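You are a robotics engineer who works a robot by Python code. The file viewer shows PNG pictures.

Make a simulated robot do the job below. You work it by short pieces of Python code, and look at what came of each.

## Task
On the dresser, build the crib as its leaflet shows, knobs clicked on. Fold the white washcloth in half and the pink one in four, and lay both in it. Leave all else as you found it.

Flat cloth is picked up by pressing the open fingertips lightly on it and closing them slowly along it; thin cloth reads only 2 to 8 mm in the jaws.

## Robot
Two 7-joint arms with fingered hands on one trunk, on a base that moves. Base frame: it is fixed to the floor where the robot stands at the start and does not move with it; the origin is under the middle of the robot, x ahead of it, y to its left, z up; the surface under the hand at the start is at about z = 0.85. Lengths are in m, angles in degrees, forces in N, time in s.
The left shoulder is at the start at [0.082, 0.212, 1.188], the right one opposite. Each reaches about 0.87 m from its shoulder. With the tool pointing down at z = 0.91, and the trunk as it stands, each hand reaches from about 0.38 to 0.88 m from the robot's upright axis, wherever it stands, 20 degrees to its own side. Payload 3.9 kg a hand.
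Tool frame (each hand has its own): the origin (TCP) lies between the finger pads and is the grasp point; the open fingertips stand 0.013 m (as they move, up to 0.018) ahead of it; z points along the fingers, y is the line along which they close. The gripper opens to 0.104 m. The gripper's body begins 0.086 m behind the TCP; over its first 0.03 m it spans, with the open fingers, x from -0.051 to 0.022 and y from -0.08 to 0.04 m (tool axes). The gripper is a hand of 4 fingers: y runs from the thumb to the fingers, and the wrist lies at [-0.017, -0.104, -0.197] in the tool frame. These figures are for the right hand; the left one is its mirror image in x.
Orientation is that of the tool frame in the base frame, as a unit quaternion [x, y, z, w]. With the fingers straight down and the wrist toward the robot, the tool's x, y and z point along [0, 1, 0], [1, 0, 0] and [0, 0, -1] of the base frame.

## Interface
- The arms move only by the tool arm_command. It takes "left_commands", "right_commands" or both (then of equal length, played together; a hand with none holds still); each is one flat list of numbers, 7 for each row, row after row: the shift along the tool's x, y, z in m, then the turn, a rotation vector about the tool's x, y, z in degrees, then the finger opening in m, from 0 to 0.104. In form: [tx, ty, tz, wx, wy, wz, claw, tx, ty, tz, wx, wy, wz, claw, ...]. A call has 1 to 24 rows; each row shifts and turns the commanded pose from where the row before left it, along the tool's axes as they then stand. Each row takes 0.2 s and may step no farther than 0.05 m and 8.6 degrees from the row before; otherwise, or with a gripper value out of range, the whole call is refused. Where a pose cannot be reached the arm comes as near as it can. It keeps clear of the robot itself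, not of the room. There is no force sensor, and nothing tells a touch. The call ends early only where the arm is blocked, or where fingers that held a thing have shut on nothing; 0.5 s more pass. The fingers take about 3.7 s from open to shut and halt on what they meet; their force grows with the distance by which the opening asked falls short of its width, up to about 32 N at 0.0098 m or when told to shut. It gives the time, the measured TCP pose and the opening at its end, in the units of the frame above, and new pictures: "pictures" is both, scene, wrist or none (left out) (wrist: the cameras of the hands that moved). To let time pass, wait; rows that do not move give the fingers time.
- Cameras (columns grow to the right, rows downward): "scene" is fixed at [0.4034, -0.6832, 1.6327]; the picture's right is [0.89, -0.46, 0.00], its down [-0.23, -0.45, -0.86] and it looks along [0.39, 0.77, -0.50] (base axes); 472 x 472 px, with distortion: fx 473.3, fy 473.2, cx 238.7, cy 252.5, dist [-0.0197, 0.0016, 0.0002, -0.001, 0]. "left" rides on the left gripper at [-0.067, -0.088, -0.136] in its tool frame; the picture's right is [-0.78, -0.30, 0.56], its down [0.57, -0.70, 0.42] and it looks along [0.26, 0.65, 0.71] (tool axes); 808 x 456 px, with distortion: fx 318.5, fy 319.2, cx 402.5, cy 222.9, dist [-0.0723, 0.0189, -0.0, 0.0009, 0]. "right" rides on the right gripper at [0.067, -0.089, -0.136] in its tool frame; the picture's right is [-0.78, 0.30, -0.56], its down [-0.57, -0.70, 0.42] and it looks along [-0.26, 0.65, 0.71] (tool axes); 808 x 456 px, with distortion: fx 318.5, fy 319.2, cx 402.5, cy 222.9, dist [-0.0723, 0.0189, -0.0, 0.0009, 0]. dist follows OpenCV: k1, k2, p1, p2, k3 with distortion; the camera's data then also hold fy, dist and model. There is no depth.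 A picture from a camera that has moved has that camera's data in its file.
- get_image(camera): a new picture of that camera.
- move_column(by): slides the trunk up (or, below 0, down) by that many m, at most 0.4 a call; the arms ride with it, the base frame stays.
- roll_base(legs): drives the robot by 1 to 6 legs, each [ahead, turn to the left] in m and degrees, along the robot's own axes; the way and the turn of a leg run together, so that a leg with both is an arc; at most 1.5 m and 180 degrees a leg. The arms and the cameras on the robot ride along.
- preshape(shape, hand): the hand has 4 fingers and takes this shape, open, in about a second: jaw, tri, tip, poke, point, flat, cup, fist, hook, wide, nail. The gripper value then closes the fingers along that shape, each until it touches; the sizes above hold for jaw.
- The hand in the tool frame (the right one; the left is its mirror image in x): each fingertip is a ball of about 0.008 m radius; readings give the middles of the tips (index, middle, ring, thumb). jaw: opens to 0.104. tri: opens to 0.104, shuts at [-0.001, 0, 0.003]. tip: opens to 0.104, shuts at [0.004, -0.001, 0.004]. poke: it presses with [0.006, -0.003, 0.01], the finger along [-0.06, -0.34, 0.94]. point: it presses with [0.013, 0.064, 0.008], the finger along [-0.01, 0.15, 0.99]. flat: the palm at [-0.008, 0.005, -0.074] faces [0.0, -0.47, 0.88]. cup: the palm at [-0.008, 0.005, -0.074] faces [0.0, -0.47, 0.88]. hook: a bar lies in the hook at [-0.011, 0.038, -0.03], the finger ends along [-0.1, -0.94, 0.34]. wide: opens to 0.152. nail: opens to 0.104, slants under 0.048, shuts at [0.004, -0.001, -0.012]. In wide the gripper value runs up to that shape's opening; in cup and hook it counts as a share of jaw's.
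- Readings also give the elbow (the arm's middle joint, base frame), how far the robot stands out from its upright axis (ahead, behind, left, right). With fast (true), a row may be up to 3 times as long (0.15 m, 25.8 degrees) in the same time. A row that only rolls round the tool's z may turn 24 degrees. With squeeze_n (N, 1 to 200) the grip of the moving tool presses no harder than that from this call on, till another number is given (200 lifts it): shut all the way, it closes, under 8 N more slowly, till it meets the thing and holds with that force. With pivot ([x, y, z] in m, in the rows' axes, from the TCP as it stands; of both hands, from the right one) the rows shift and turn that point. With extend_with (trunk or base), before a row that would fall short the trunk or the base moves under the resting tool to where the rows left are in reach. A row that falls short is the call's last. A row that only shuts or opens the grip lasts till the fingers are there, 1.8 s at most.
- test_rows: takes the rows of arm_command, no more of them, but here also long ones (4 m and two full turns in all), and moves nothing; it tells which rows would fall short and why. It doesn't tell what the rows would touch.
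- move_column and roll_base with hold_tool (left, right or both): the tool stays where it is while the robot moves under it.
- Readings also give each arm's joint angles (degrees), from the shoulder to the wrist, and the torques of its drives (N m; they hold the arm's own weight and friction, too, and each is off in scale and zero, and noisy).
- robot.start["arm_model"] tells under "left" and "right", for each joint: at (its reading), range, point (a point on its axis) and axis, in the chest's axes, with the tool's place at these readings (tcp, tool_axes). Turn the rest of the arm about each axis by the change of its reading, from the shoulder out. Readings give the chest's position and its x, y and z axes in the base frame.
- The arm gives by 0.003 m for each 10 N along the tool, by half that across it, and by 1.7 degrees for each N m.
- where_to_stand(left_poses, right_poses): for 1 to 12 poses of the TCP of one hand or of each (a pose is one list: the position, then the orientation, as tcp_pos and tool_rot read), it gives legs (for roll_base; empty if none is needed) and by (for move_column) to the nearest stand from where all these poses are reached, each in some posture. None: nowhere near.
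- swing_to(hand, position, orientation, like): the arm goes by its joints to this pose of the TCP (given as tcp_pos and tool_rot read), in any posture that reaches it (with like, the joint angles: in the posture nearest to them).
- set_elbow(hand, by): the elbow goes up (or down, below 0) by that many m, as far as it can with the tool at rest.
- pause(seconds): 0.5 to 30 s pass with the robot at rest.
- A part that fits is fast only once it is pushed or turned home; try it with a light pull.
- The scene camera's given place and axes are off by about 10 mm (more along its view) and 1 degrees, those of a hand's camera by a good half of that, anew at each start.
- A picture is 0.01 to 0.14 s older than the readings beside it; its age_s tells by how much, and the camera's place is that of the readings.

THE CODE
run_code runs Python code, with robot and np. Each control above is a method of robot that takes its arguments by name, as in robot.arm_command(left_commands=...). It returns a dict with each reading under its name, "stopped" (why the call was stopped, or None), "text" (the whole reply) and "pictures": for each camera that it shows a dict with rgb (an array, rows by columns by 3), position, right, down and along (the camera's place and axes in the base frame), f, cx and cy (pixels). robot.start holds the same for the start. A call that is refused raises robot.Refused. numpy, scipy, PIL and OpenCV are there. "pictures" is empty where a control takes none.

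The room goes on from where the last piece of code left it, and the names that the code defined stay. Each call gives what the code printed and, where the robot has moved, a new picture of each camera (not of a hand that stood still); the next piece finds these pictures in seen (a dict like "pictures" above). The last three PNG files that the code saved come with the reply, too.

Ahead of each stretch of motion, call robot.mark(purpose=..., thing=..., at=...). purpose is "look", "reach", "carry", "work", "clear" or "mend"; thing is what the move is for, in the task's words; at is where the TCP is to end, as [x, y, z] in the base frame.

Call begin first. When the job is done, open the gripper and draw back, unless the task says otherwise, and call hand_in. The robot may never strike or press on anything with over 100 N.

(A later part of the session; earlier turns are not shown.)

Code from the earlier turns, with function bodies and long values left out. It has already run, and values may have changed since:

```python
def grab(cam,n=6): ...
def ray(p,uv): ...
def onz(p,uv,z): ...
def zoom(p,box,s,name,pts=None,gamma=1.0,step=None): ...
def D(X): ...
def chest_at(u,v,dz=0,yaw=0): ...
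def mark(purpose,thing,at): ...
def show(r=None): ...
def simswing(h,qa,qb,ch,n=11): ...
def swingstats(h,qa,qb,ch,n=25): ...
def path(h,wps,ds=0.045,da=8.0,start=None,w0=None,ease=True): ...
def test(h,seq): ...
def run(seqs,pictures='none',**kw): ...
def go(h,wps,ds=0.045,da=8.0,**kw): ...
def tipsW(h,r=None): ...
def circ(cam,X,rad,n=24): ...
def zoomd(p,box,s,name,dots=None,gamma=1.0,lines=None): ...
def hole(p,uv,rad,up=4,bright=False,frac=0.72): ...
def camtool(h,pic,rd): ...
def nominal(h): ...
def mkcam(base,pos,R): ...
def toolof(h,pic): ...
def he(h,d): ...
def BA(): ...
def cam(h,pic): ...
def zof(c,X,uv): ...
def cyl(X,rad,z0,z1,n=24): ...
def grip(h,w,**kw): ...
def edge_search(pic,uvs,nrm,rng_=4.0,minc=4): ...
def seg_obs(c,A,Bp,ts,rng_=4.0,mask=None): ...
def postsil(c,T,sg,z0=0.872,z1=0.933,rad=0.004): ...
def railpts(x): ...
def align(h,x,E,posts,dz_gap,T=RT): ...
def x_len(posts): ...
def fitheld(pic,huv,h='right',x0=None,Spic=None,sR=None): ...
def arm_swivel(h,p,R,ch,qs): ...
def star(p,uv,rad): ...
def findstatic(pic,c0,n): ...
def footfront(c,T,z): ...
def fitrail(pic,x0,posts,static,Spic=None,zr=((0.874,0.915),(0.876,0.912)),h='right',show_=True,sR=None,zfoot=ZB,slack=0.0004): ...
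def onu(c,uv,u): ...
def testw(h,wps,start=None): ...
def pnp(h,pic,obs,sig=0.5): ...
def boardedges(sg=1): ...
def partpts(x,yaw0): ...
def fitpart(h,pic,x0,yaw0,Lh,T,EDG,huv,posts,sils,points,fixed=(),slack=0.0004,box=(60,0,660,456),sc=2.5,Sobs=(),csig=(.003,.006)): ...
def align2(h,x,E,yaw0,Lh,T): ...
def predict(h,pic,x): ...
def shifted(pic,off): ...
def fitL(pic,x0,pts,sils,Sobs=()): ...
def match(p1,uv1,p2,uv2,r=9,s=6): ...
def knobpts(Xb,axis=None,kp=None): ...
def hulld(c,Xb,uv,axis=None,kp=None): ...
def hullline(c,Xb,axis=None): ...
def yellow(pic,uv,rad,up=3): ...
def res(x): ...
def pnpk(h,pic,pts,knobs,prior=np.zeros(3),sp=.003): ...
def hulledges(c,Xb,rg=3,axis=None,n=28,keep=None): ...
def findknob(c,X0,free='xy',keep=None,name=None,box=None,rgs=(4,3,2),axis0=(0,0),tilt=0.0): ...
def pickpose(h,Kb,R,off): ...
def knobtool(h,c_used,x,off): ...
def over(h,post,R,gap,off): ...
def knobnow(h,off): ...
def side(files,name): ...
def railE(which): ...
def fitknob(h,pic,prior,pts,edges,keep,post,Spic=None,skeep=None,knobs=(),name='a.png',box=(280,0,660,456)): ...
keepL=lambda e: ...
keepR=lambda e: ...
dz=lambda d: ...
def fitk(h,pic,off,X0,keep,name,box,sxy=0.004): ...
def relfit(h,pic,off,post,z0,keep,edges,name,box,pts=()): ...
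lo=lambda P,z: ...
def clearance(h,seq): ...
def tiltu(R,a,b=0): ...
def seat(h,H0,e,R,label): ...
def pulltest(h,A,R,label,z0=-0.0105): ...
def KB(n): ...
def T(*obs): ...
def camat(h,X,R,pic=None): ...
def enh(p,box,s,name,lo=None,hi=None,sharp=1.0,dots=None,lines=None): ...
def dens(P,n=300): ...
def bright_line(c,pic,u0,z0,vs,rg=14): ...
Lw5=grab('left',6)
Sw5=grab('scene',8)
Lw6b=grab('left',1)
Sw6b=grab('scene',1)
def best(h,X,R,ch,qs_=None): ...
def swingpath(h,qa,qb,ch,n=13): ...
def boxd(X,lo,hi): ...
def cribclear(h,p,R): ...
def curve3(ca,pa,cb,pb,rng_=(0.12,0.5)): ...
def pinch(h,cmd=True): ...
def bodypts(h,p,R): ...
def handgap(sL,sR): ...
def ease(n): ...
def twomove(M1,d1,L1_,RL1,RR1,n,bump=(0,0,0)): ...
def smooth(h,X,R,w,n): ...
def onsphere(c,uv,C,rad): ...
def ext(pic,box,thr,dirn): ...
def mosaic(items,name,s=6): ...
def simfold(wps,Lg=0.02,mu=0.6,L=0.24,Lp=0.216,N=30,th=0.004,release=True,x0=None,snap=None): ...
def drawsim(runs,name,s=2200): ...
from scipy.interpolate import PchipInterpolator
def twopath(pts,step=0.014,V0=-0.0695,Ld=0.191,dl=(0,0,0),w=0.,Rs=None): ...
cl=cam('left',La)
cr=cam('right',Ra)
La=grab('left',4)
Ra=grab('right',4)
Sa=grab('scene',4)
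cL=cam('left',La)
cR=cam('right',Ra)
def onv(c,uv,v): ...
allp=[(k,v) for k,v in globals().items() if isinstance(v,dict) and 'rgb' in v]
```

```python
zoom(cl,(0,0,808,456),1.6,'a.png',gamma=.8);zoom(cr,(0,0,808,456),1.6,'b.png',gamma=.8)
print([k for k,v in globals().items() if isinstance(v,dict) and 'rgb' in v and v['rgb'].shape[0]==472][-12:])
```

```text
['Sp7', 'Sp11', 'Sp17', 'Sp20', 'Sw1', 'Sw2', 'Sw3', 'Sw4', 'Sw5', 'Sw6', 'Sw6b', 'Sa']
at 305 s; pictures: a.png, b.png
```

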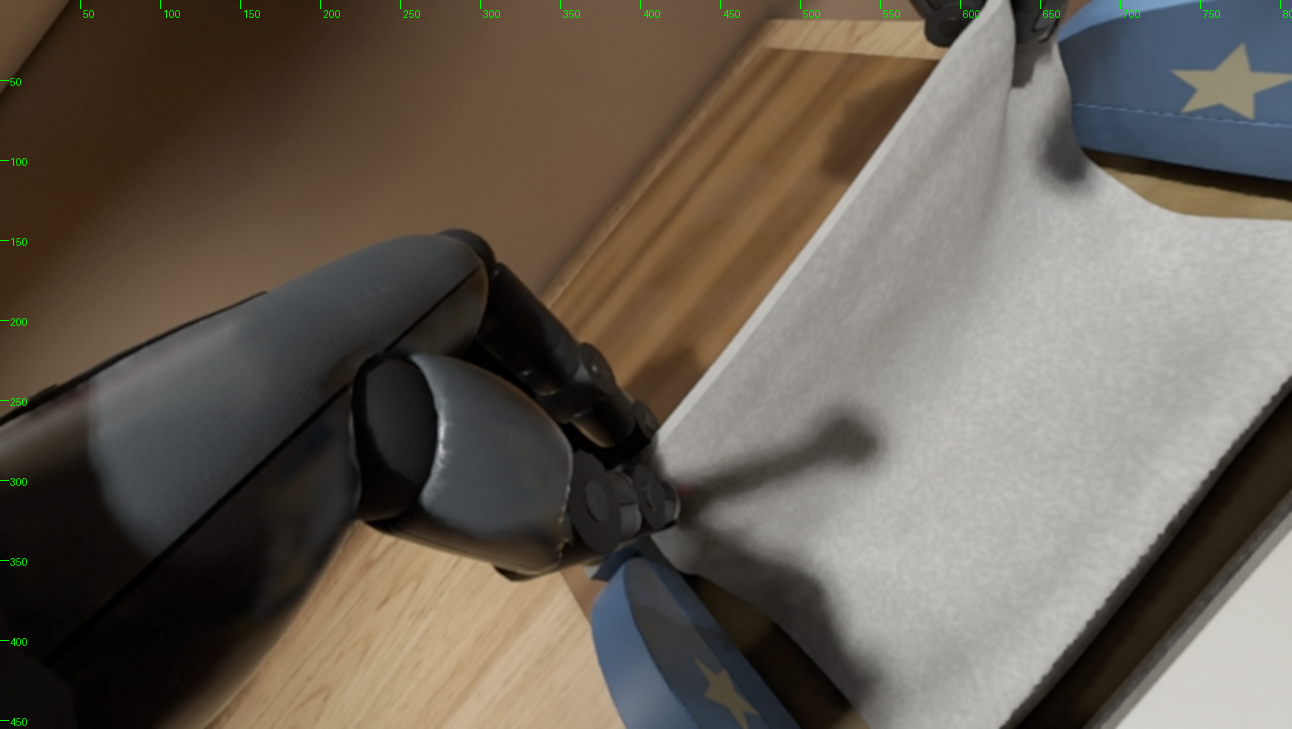

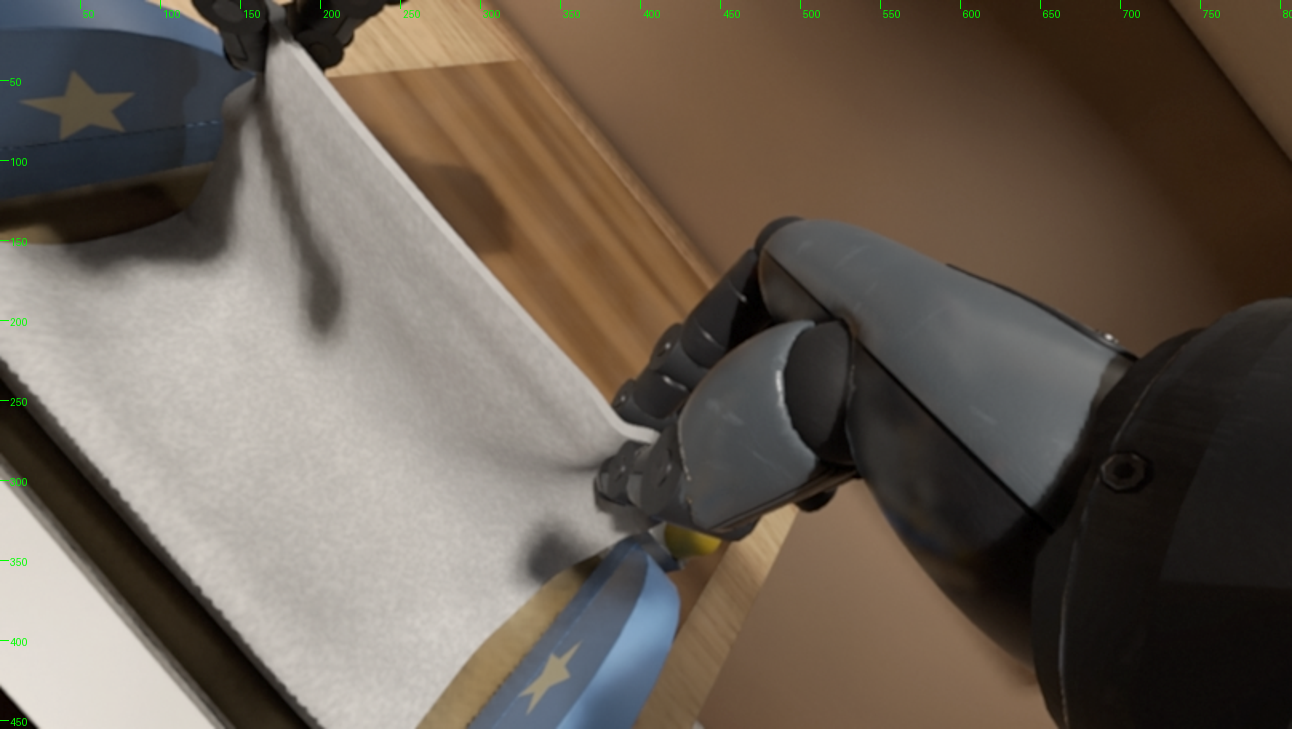

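```python
enh(cl,(640,0,808,170),5,'a.png');enh(cr,(0,20,170,190),5,'b.png')
for uv in [(661,25),(668,60),(672,85),(680,97),(700,113),(720,128),(735,133),(770,135),(806,137)]: print(uv,onv(cl,uv,-0.193).round(3))
for uv in [(158,46),(140,60),(138,80),(130,110),(118,133),(90,143),(50,152),(2,152)]: print(uv,onv(cr,uv,0.052).round(3))
for uv in [(410,331),(375,345),(345,362),(305,397),(280,427),(260,455)]: print(uv,onv(cr,uv,-0.193).round(3))
for uv in [(410,340),(425,356),(455,365),(490,388),(520,422),(545,455)]: print(uv,onv(cl,uv,0.052).round(3))
```

```text
(661, 25) [ 0.63  -0.193  0.968]
(668, 60) [ 0.625 -0.193  0.942]
(672, 85) [ 0.622 -0.193  0.922]
(680, 97) [ 0.616 -0.193  0.912]
(700, 113) [ 0.603 -0.193  0.9  ]
(720, 128) [ 0.591 -0.193  0.889]
(735, 133) [ 0.582 -0.193  0.887]
(770, 135) [ 0.566 -0.193  0.892]
(806, 137) [ 0.551 -0.193  0.896]
(158, 46) [0.636 0.052 0.959]
(140, 60) [0.625 0.052 0.949]
(138, 80) [0.623 0.052 0.932]
(130, 110) [0.616 0.052 0.905]
(118, 133) [0.606 0.052 0.883]
(90, 143) [0.588 0.052 0.879]
(50, 152) [0.565 0.052 0.881]
(2, 152) [0.545 0.052 0.891]
(410, 331) [ 0.634 -0.193  0.977]
(375, 345) [ 0.63  -0.193  0.938]
(345, 362) [ 0.62  -0.193  0.905]
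(305, 397) [ 0.589 -0.193  0.883]
(280, 427) [ 0.564 -0.193  0.886]
(260, 455) [ 0.545 -0.193  0.896]
(410, 340) [0.642 0.052 0.944]
(425, 356) [0.628 0.052 0.94 ]
(455, 365) [0.626 0.052 0.899]
(490, 388) [0.607 0.052 0.865]
(520, 422) [0.576 0.052 0.867]
(545, 455) [0.552 0.052 0.876]
at 305 s; pictures: a.png, b.png
```

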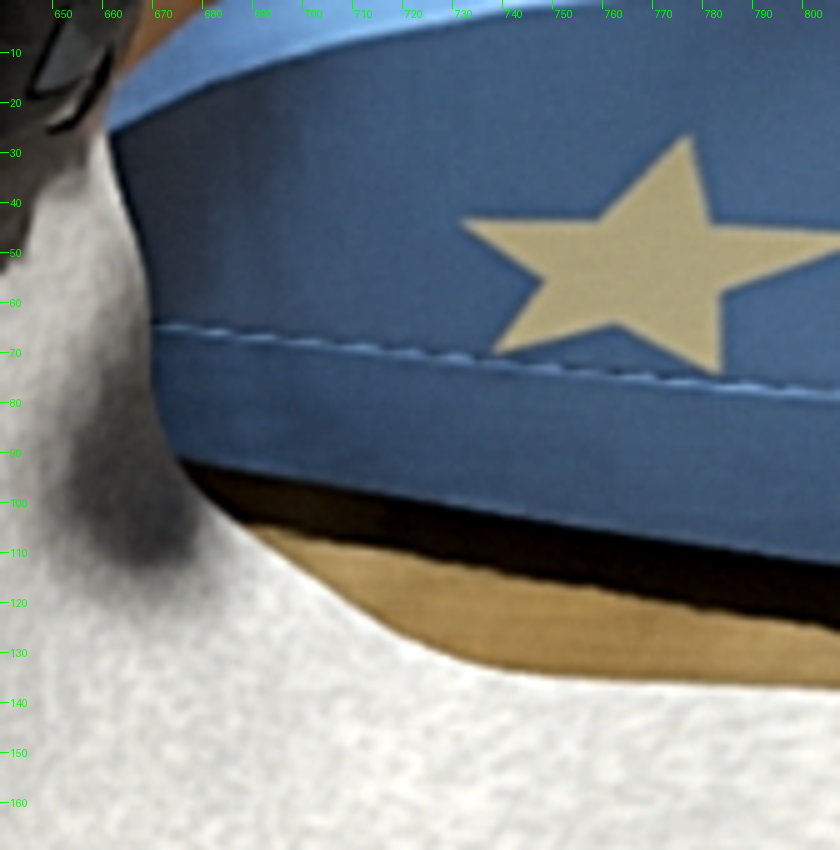

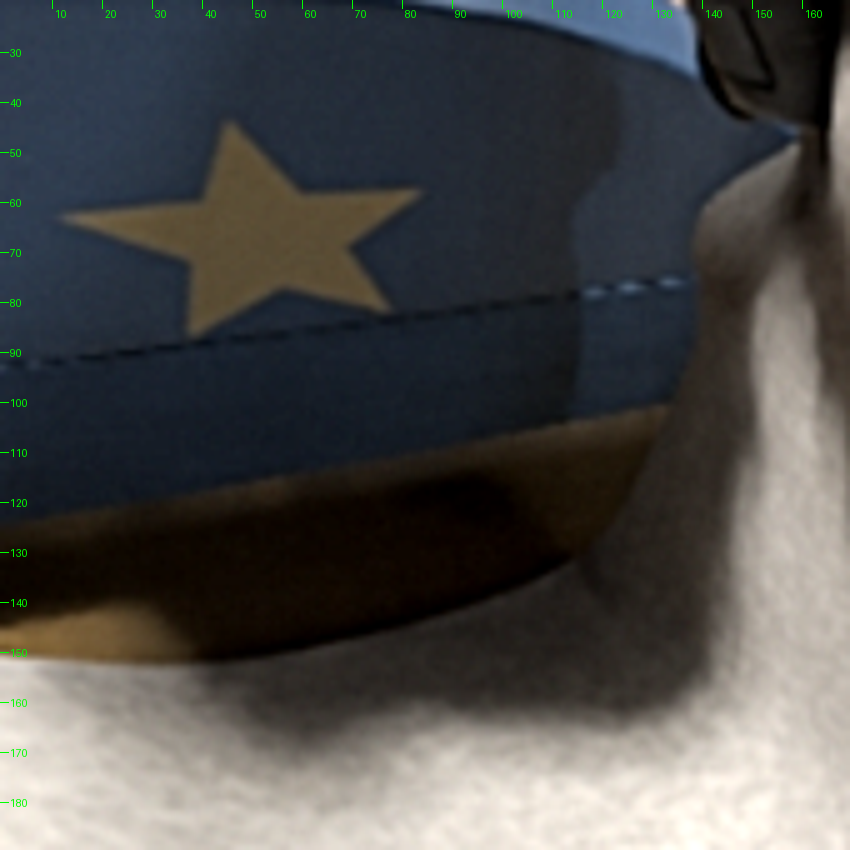

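```python
def simf2(P0,wps,Lg=0.017,mu=0.6,L=0.245,Lp=0.218,N=30,th=0.004,release=True,walls=(0.506,0.662,0.927),z0=0.87):
    ds=L/N; ip=int(round(Lp/ds)); wps=np.array(wps,float); dt=2e-4; g=9.81; Bn=g*Lg**3; ks=(14/ds)**2
    if P0 is None: P=np.stack([np.full(N+1,wps[0,1]),wps[0,2]-ip*ds+ds*np.arange(N+1)],1)
    else:
        P0=np.array(P0,float); s=np.r_[0,np.cumsum(np.linalg.norm(np.diff(P0,axis=0),axis=1))]; f=PchipInterpolator(s,P0); Q=f(np.linspace(0,s[-1],400)); s=np.r_[0,np.cumsum(np.linalg.norm(np.diff(Q,axis=0),axis=1))]; print('len',s[-1].round(3),end=' ')
        t=np.linspace(0,s[-1],ip+1); P=np.stack([np.interp(t,s,Q[:,0]),np.interp(t,s,Q[:,1])],1); P=np.r_[P,P[-1]+np.outer(np.arange(1,N-ip+1),[0,ds])]
    V=np.zeros_like(P); T_=wps[-1,0]+(1.2 if release else 0.5); shots=[]; k=0
    fl=z0+np.where(np.arange(N+1)>N*0.6,1.5*th,0.5*th)
    for it in range(int(T_/dt)):
        t=it*dt; d=P[1:]-P[:-1]; l=np.hypot(d[:,0],d[:,1]); e=d/l[:,None]; F=np.zeros_like(P); F[:,1]=-g
        dv=((V[1:]-V[:-1])*e).sum(1); fs=(ks*(l-ds)+300*dv)[:,None]*e; F[:-1]+=fs; F[1:]-=fs
        n=np.stack([-e[:,1],e[:,0]],1); a=np.arctan2(e[:-1,0]*e[1:,1]-e[:-1,1]*e[1:,0],(e[:-1]*e[1:]).sum(1)); om=((V[1:]-V[:-1])*n).sum(1)/ds
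        M=Bn/ds**2*(a+0.02*(om[1:]-om[:-1])); tq=np.r_[M,0]-np.r_[0,M]; fb=tq[:,None]*n/ds; F[1:]+=fb; F[:-1]-=fb
        V+=dt*(F-(2.0 if t>0.1 else 300)*V)
        pen=(P[:,1]+dt*V[:,1]-fl); c=pen<0; J=np.where(c,-pen/dt,0); V[:,1]+=J; V[:,0]-=np.sign(V[:,0])*np.minimum(np.abs(V[:,0]),mu*J)
        P+=dt*V
        if walls:
            c=(P[:,1]<walls[2])&((P[:,0]<walls[0]+th/2)|(P[:,0]>walls[1]-th/2)); P[c,0]=np.clip(P[c,0],walls[0]+th/2,walls[1]-th/2); V[c,0]=0
        if t<wps[-1,0]+0.4 or not release:
            x,z,an=[np.interp(t,wps[:,0],wps[:,j]) for j in (1,2,3)]; u_=np.array([-np.sin(np.radians(an)),np.cos(np.radians(an))])
            for j in (0,1): q=np.array([x,z])+u_*ds*j; V[ip+j]=0; P[ip+j]=q
        if k<len(wps) and t>=wps[k,0]+(0.35 if k==len(wps)-1 else 0): shots.append(P.copy()); k+=1
    return shots+[P.copy()]
def draw2(runs,name,o=(0.50,0.87)):
    drawsim([[P-np.array(o) for P in sh] for sh in runs],name)
def timed(pts,v=0.07,t0=0.3):
    P=np.array([p[:2] for p in pts]); t=t0+np.r_[0,np.cumsum(np.linalg.norm(np.diff(P,axis=0),axis=1))]/v
    return [(t[i],p[0],p[1],p[2] if len(p)>2 else 0) for i,p in enumerate(pts)]
P0a=[(0.530,0.872),(0.519,0.880),(0.524,0.891),(0.54,0.895),(0.557,0.889),(0.58,0.874),(0.612,0.872),(0.627,0.883),(0.612,0.894),(0.58,0.892),(0.569,0.895),(0.565,0.905)]
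P0b=[(0.509,0.872),(0.524,0.889),(0.54,0.895),(0.557,0.889),(0.58,0.874),(0.612,0.872),(0.627,0.883),(0.612,0.894),(0.58,0.892),(0.569,0.895),(0.565,0.905)]
pts=[(0.565,0.905),(0.585,0.935),(0.615,0.975),(0.63,0.997),(0.635,1.02),(0.63,1.04)]
runs=[simf2(P0,timed(pts),mu=mu,release=False) for P0,mu in ((P0a,0.6),(P0a,1.2),(P0b,0.6),(P0b,1.2))]
draw2(runs,'a.png')
for r in runs: print([P[0].round(3).tolist() for P in r])
```

```text
len 0.215 len 0.215 len 0.212 len 0.212 [[0.53, 0.872], [0.53, 0.872], [0.53, 0.872], [0.53, 0.872], [0.525, 0.872], [0.536, 0.872], [0.536, 0.872]]
[[0.53, 0.872], [0.53, 0.872], [0.53, 0.872], [0.53, 0.872], [0.528, 0.872], [0.529, 0.872], [0.529, 0.872]]
[[0.508, 0.872], [0.508, 0.872], [0.508, 0.872], [0.509, 0.872], [0.511, 0.872], [0.539, 0.872], [0.539, 0.872]]
[[0.509, 0.872], [0.509, 0.872], [0.509, 0.872], [0.509, 0.872], [0.509, 0.872], [0.528, 0.872], [0.528, 0.872]]
at 305 s; pictures: a.png
```

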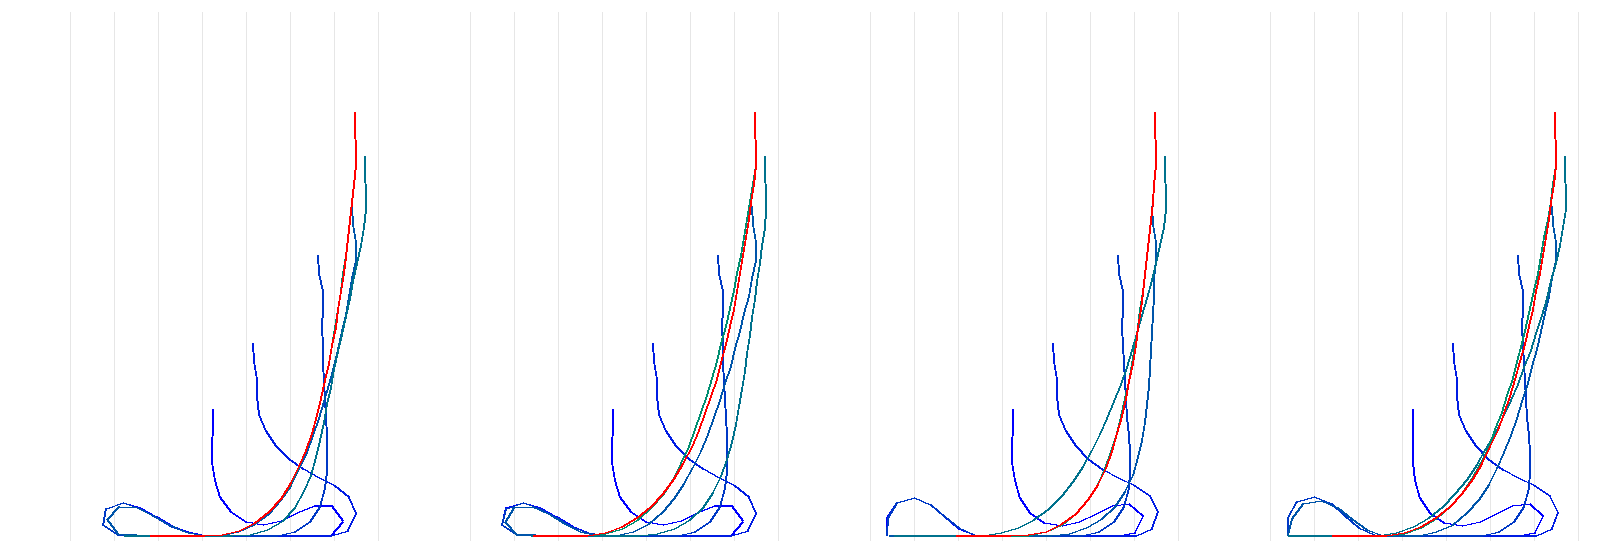

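```python
sL,sR=twopath([(0.585,0.935),(0.615,0.975),(0.630,1.0),(0.632,1.026)],step=0.016)
print(len(sL),handgap(sL,sR),min(clearance('left',sL),clearance('right',sR)) if True else '')
mark('mend','white washcloth',D(sR[-1][0]))
run({'left':sL,'right':sR})
def sideview():
    global La,Ra,Sa,cL,cR,cS
    La=grab('left',4);Ra=grab('right',4);Sa=grab('scene',4);cL=cam('left',La);cR=cam('right',Ra);cS=cam('scene',Sa)
    zoom(La,(0,0,808,456),1.6,'a.png',gamma=.8);zoom(Ra,(0,0,808,456),1.6,'b.png',gamma=.8);zoom(Sa,(0,200,330,472),3.4,'c.png',gamma=.8)
sideview()
```

```text
9 0.065 0.106
left at [0.6343 0.0244 1.0301] err mm [-1.2  0.7  0.1] deg [-0.26 -0.02  0.22] w 0.0 q [55.5, 49.3, -75.2, 109.5, 32.6, -58.4, 65.3] elb [0.36 0.37 1.27] t 307.4
right at [ 0.6352 -0.1614  1.0287] err mm [-1.1  0.9 -0.8] deg [-0.1   0.24 -0.12] w 0.0 q [43.6, 63.8, -64.4, 114.3, 38.1, -51.2, 52.1] elb [ 0.3  -0.46  1.28] t 307.4
at 308 s; pictures: scene, right, left, a.png, b.png, c.png
```

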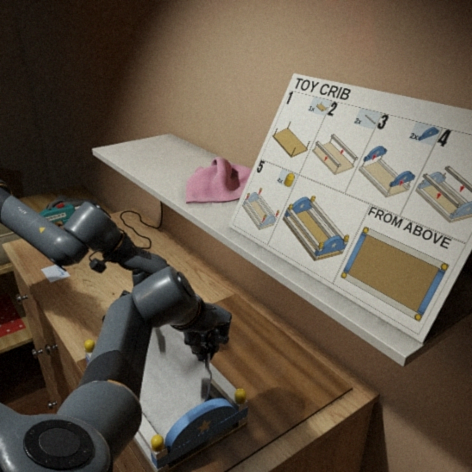

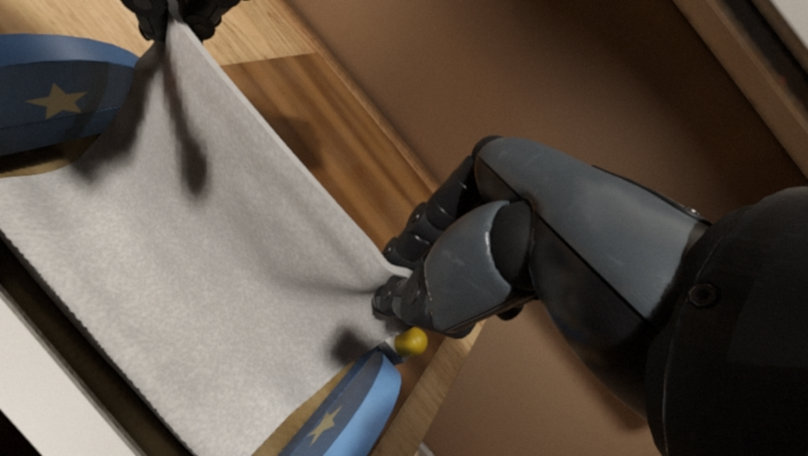

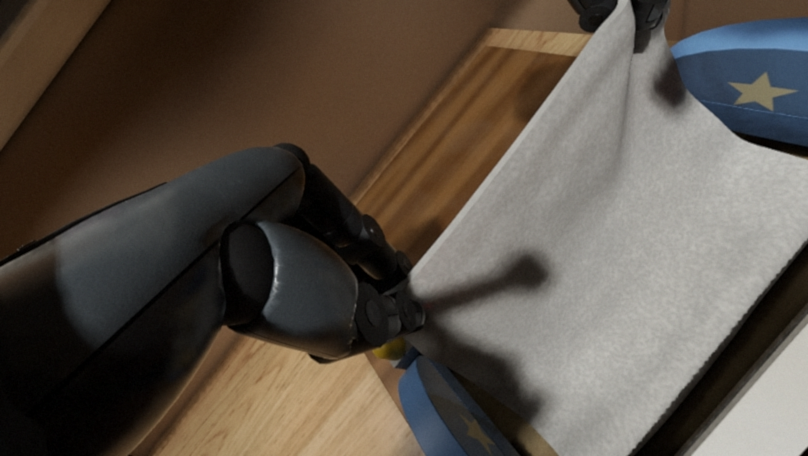

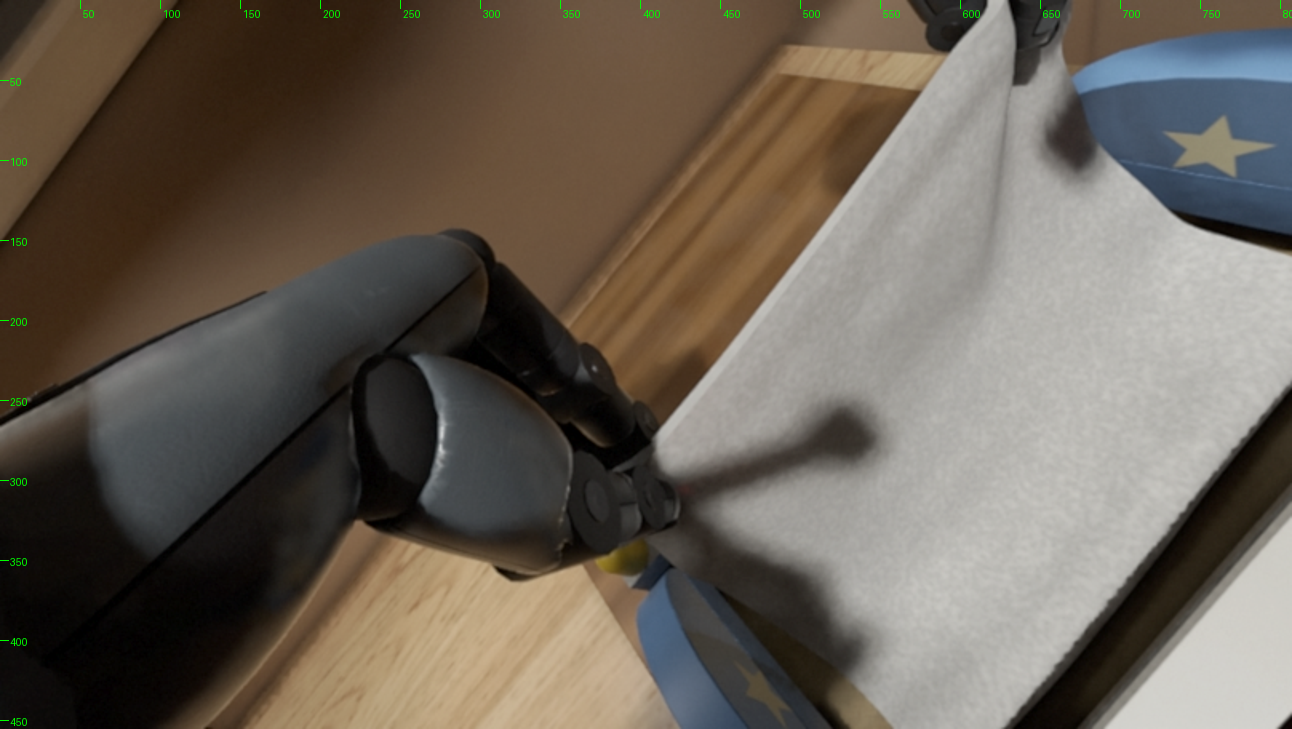

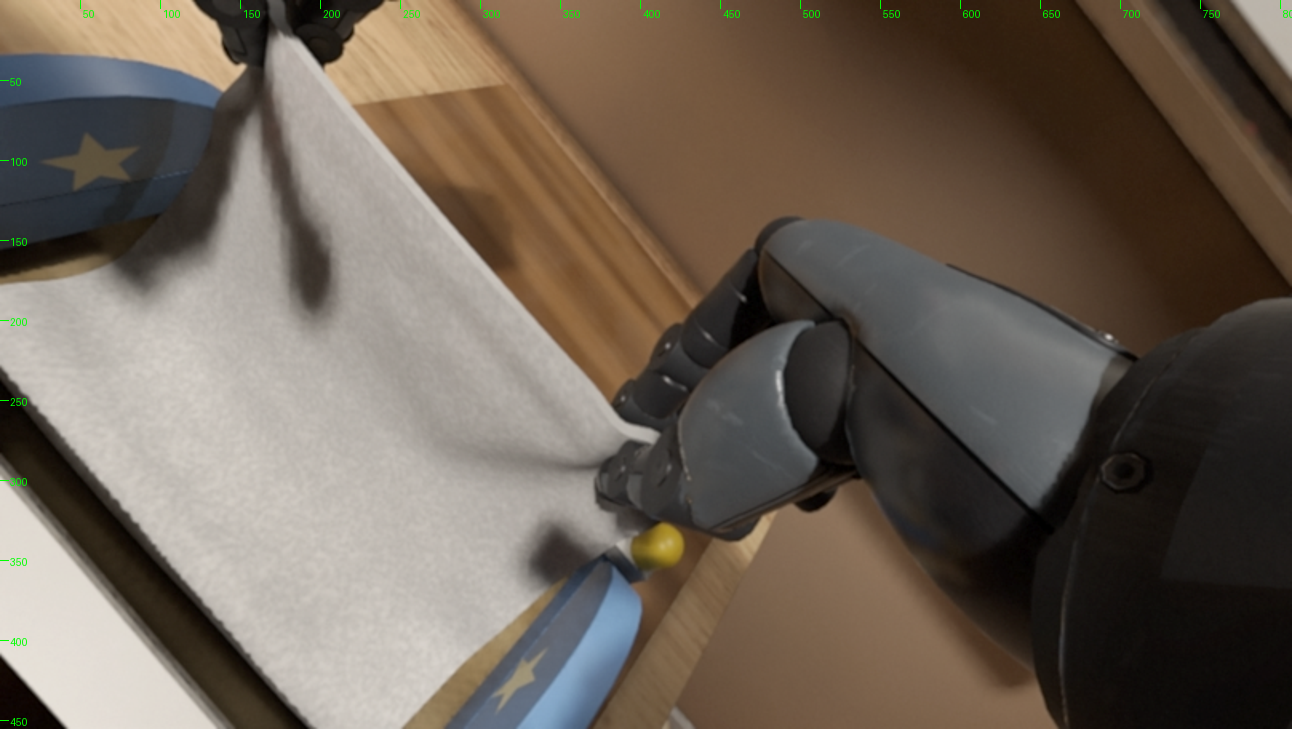

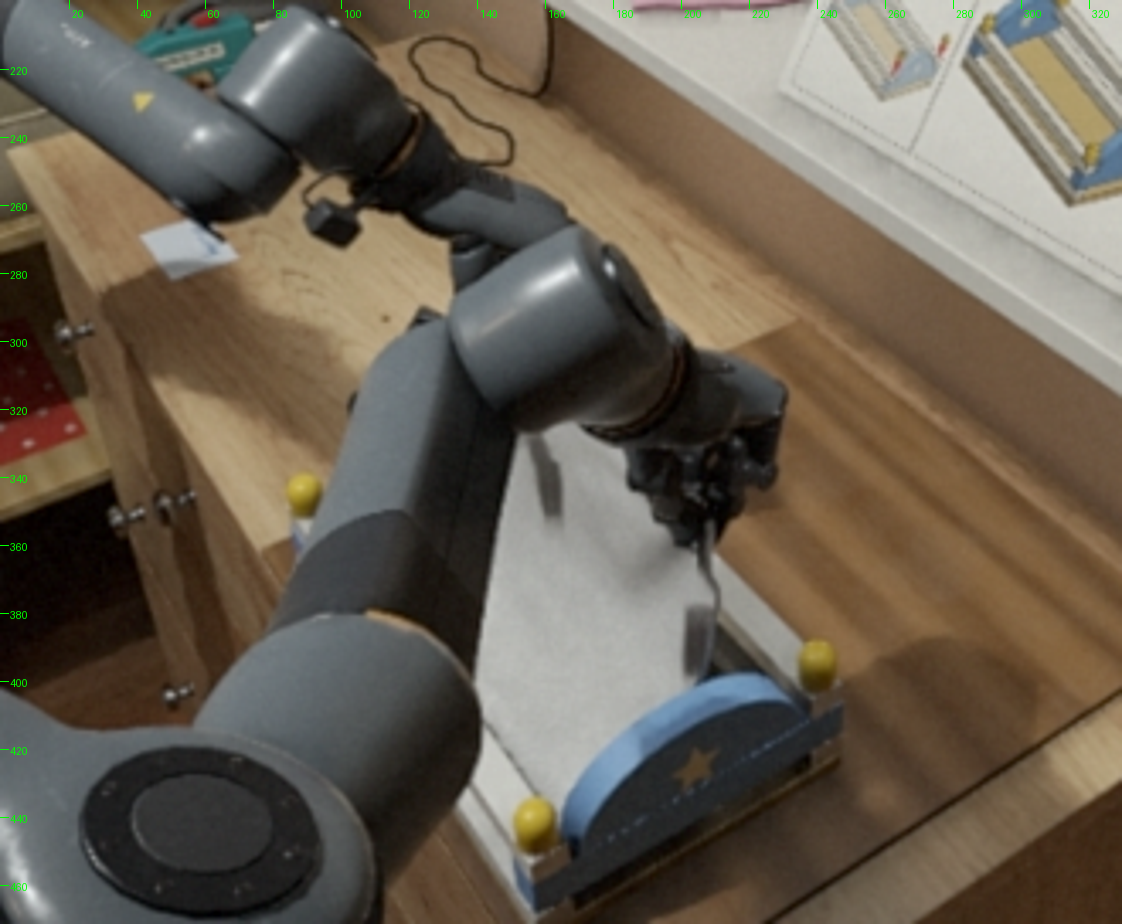

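```python
def prof(c,uvs,v):
    P=np.array([onv(c,uv,v) for uv in uvs]); print(P[:,[0,2]].round(3).tolist(),'len',np.linalg.norm(np.diff(P,axis=0),axis=1).sum().round(3)); return P
enh(La,(640,0,808,260),4,'a.png');enh(Ra,(0,20,170,280),4,'b.png')
prof(cL,[(665,20),(671,52),(686,88),(710,114),(738,138),(770,150),(807,159)],-0.193)
prof(cR,[(155,42),(137,62),(125,100),(108,128),(85,153),(65,168),(35,175),(1,177)],0.052)
prof(cR,[(385,342),(335,375),(290,412),(250,455)],-0.193)
prof(cL,[(410,342),(450,370),(500,400),(530,425),(558,455)],0.052)
for c,uvs in ((cL,[(807,238),(720,340),(628,455)]),(cR,[(1,232),(100,342),(196,455)])):
    for uv in uvs: print(uv,[D(onz(c,np.array(uv,float),z)).round(3) for z in (0.873,0.885)])
```

```text
[[0.63, 1.001], [0.626, 0.979], [0.616, 0.951], [0.6, 0.931], [0.582, 0.913], [0.565, 0.908], [0.548, 0.907]] len 0.138
[[0.636, 0.991], [0.625, 0.977], [0.616, 0.945], [0.603, 0.92], [0.585, 0.898], [0.571, 0.887], [0.555, 0.889], [0.54, 0.896]] len 0.158
[[0.633, 0.979], [0.61, 0.935], [0.578, 0.906], [0.545, 0.903]] len 0.126
[[0.641, 0.979], [0.621, 0.95], [0.597, 0.901], [0.575, 0.883], [0.551, 0.882]] len 0.142
(807, 238) [array([ 0.525, -0.162,  0.873]), array([ 0.525, -0.156,  0.885])]
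(720, 340) [array([ 0.526, -0.076,  0.873]), array([ 0.526, -0.074,  0.885])]
(628, 455) [array([0.524, 0.02 , 0.873]), array([0.524, 0.018, 0.885])]
(1, 232) [array([0.523, 0.029, 0.873]), array([0.523, 0.022, 0.885])]
(100, 342) [array([ 0.525, -0.07 ,  0.873]), array([ 0.525, -0.073,  0.885])]
(196, 455) [array([ 0.524, -0.171,  0.873]), array([ 0.524, -0.17 ,  0.885])]
at 308 s; pictures: a.png, b.png
```

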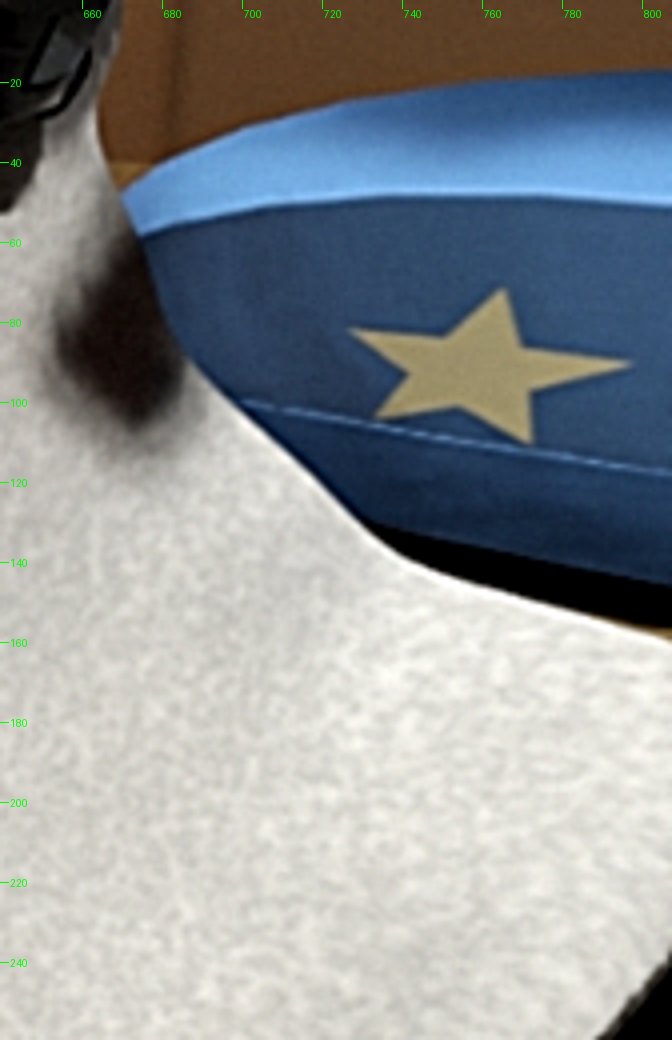

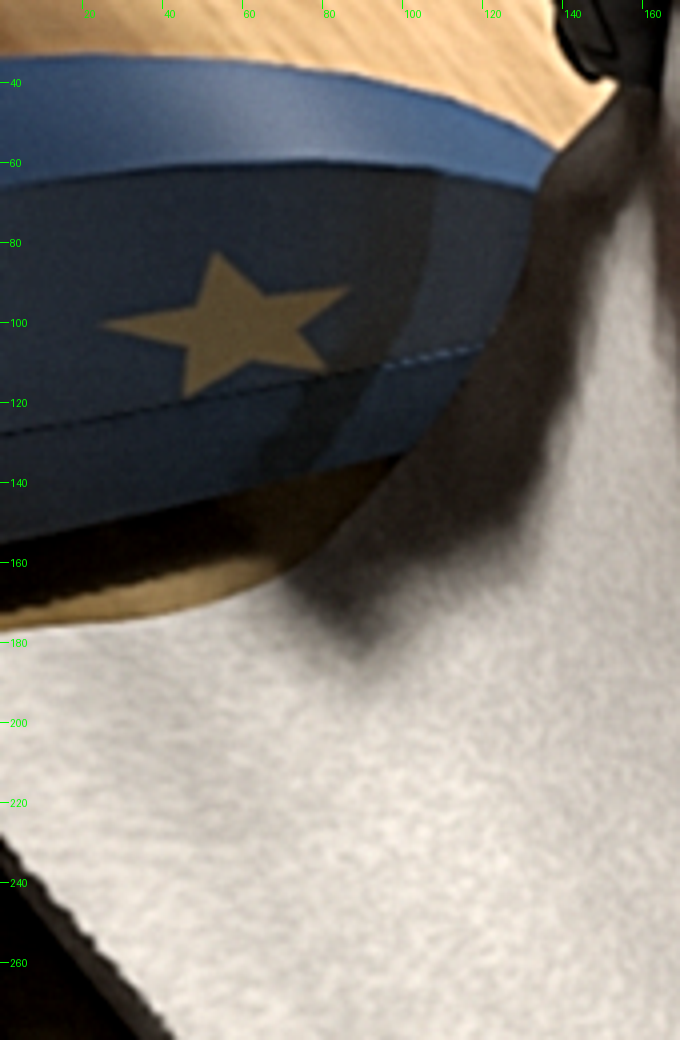

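```python
P0c=[(0.542,0.872),(0.529,0.875),(0.525,0.887),(0.533,0.897),(0.548,0.899),(0.575,0.897),(0.598,0.92),(0.616,0.95),(0.627,0.98),(0.632,1.026)]
pts=[(0.632,1.026),(0.634,1.036),(0.633,1.046),(0.625,1.056),(0.605,1.062),(0.585,1.06),(0.60,1.035),(0.625,1.0)]
runs=[simf2(P0c,timed(pts,t0=0.6),Lg=Lg,mu=mu,L=0.25,Lp=0.225,release=False) for Lg,mu in ((0.015,0.6),(0.015,1.2),(0.02,0.6),(0.02,1.2))]
draw2(runs,'a.png')
for r in runs: print([P[0,0].round(3).tolist() for P in r])
```

```text
len 0.229 len 0.229 len 0.229 len 0.229 [0.535, 0.536, 0.536, 0.546, 0.548, 0.548, 0.548, 0.548, 0.548]
[0.541, 0.541, 0.541, 0.542, 0.542, 0.542, 0.542, 0.542, 0.542]
[0.544, 0.544, 0.544, 0.545, 0.545, 0.545, 0.545, 0.545, 0.545]
[0.546, 0.546, 0.546, 0.546, 0.546, 0.546, 0.546, 0.546, 0.546]
at 308 s; pictures: a.png
```

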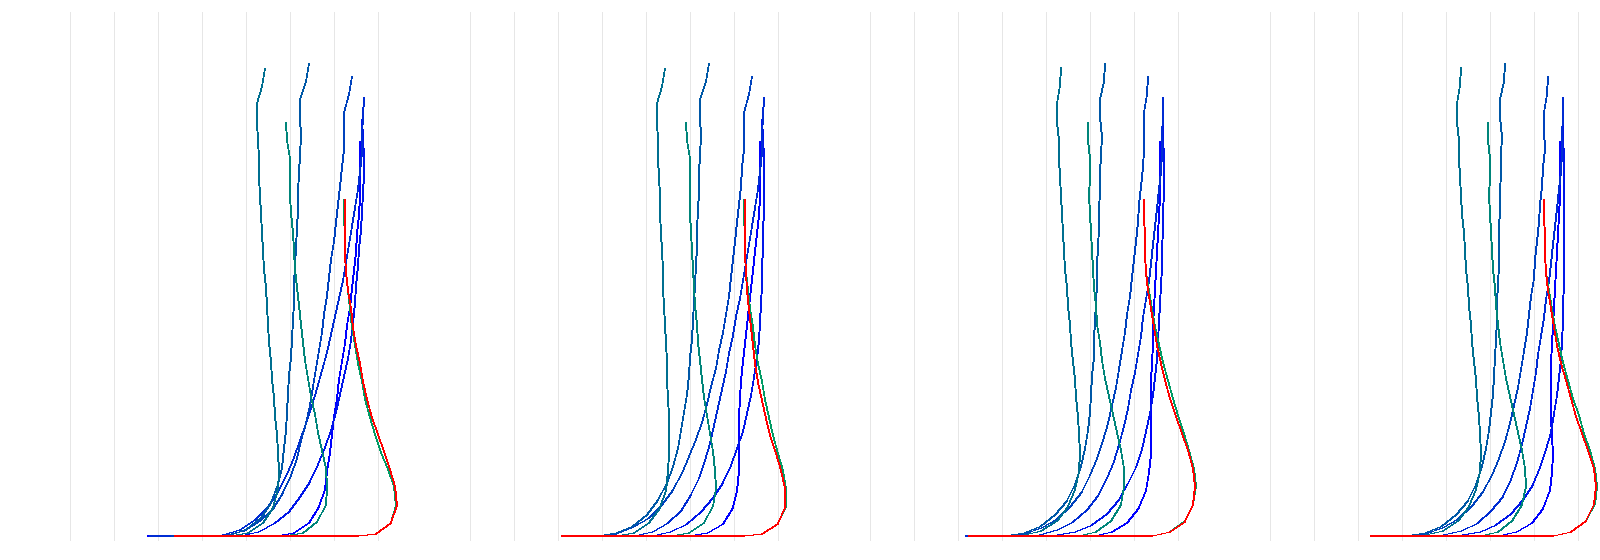

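```python
zoom(Sw6b,(0,150,330,472),3.2,'a.png',gamma=.8);zoom(Lw6b,(0,0,808,456),1.6,'b.png',gamma=.8);zoom(Sw5,(0,150,330,472),3.2,'c.png',gamma=.8)
print(D(Lw6b['position']),D(Lw5['position']))
```

```text
[0.48725545 0.3145784  1.4332    ] [0.6300661  0.33500286 1.4126    ]
at 308 s; pictures: a.png, b.png, c.png
```

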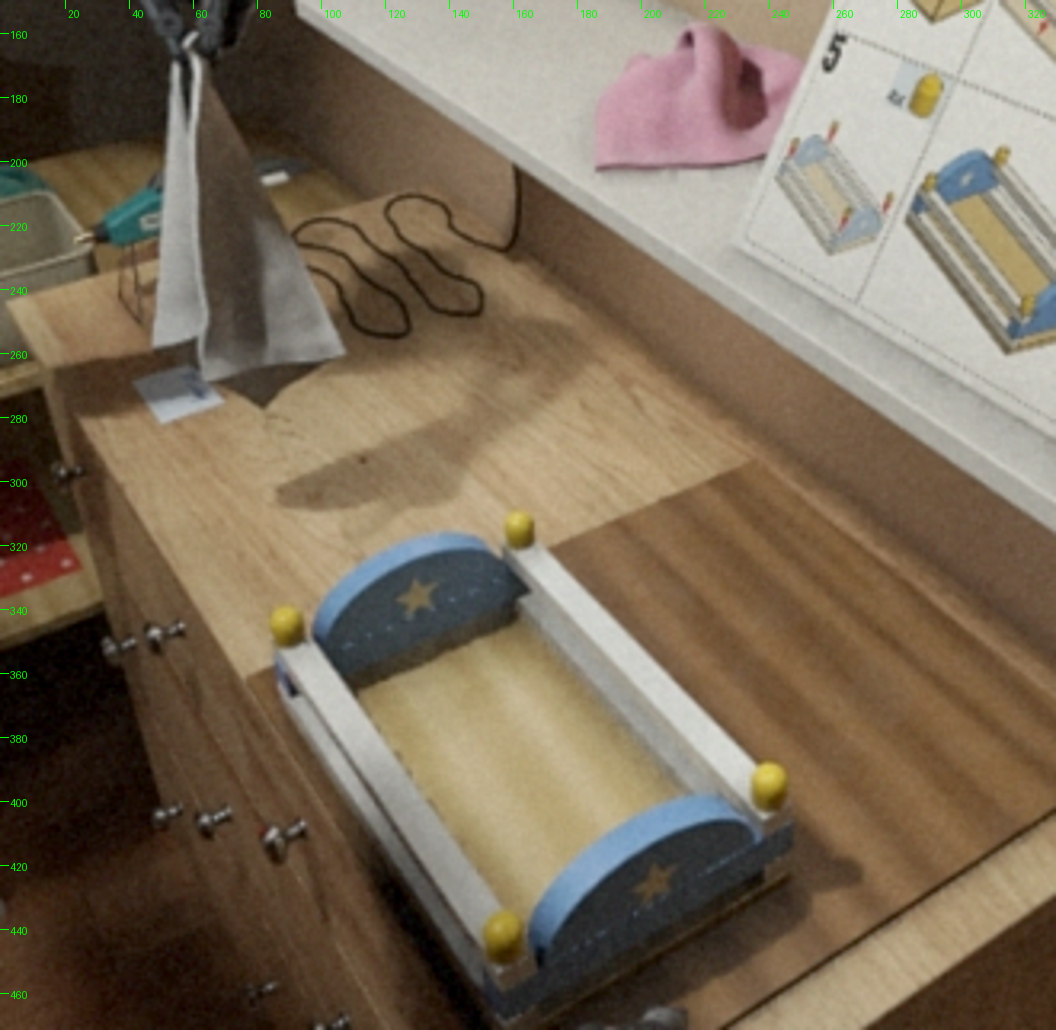

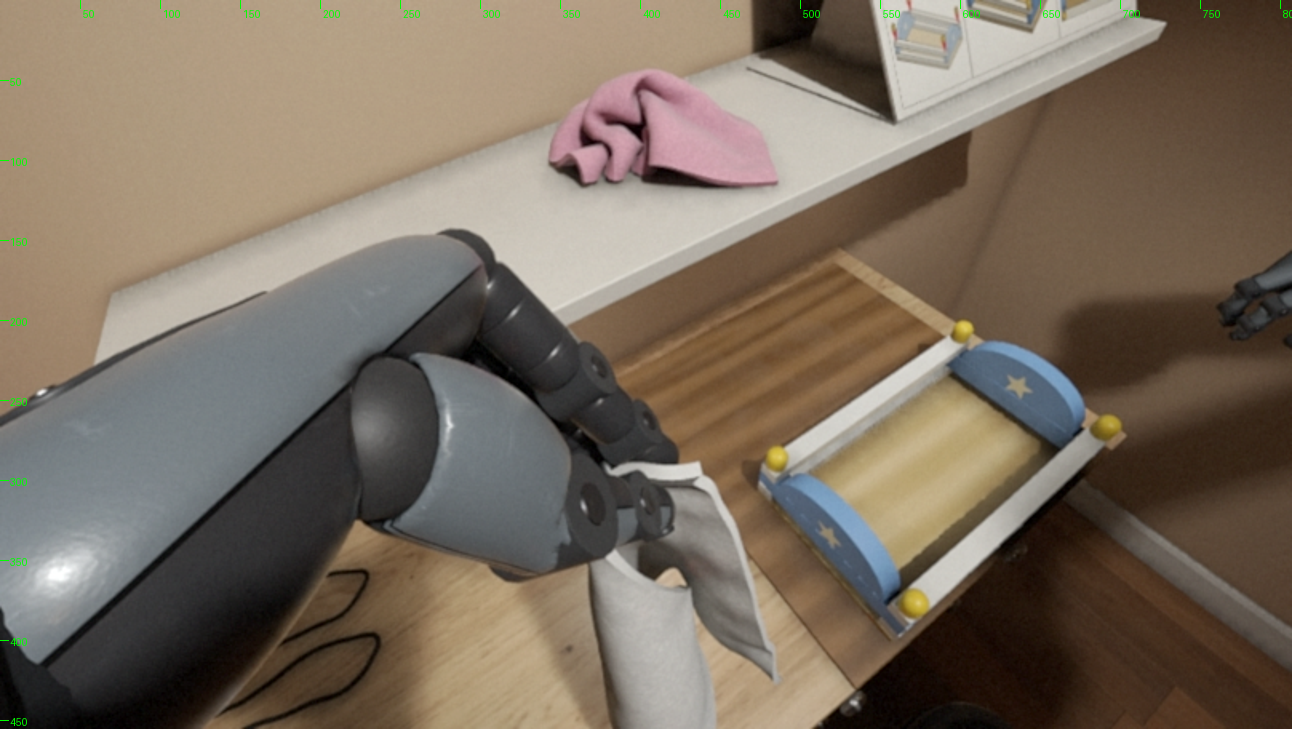

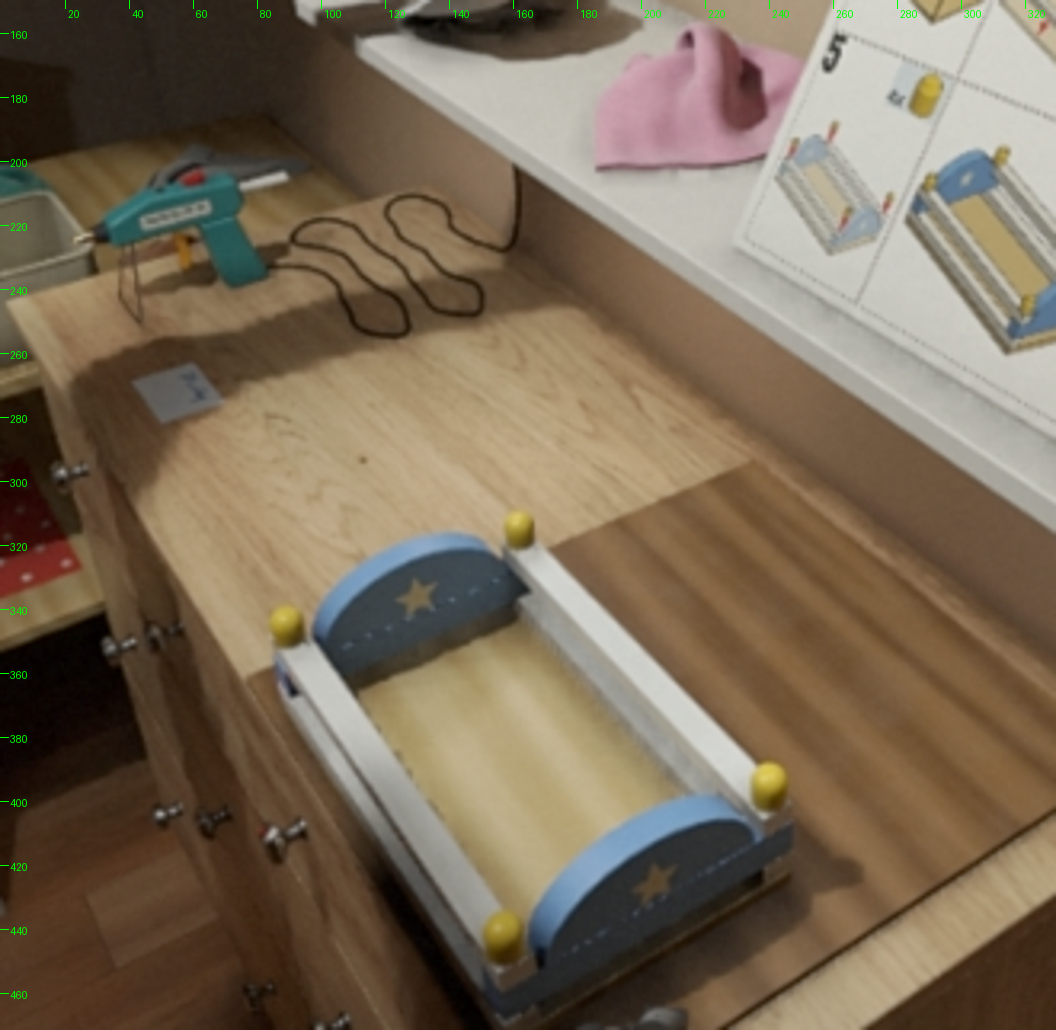

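```python
sL,sR=twopath([(0.612,1.062),(0.575,1.097),(0.54,1.112),(0.517,1.112)],step=0.012)
print(len(sL),handgap(sL,sR),min(clearance('left',sL),clearance('right',sR)))
mark('mend','white washcloth',D(sR[-1][0]))
run({'left':sL,'right':sR})
sideview()
```

```text
13 0.065 0.07
left at [0.52   0.024  1.1156] err mm [-0.4  0.3 -0.4] deg [-0.2  -0.11  0.22] w 0.0 q [56.4, 60.9, -72.0, 138.3, 34.0, -73.9, 75.2] elb [0.34 0.42 1.31] t 311.0
right at [ 0.5209 -0.1618  1.115 ] err mm [-0.5  0.5 -0.5] deg [ 0.06  0.25 -0.12] w 0.0 q [32.7, 80.7, -50.0, 143.7, 40.3, -61.5, 59.5] elb [ 0.23 -0.5   1.33] t 311.0
at 312 s; pictures: scene, right, left, a.png, b.png, c.png
```

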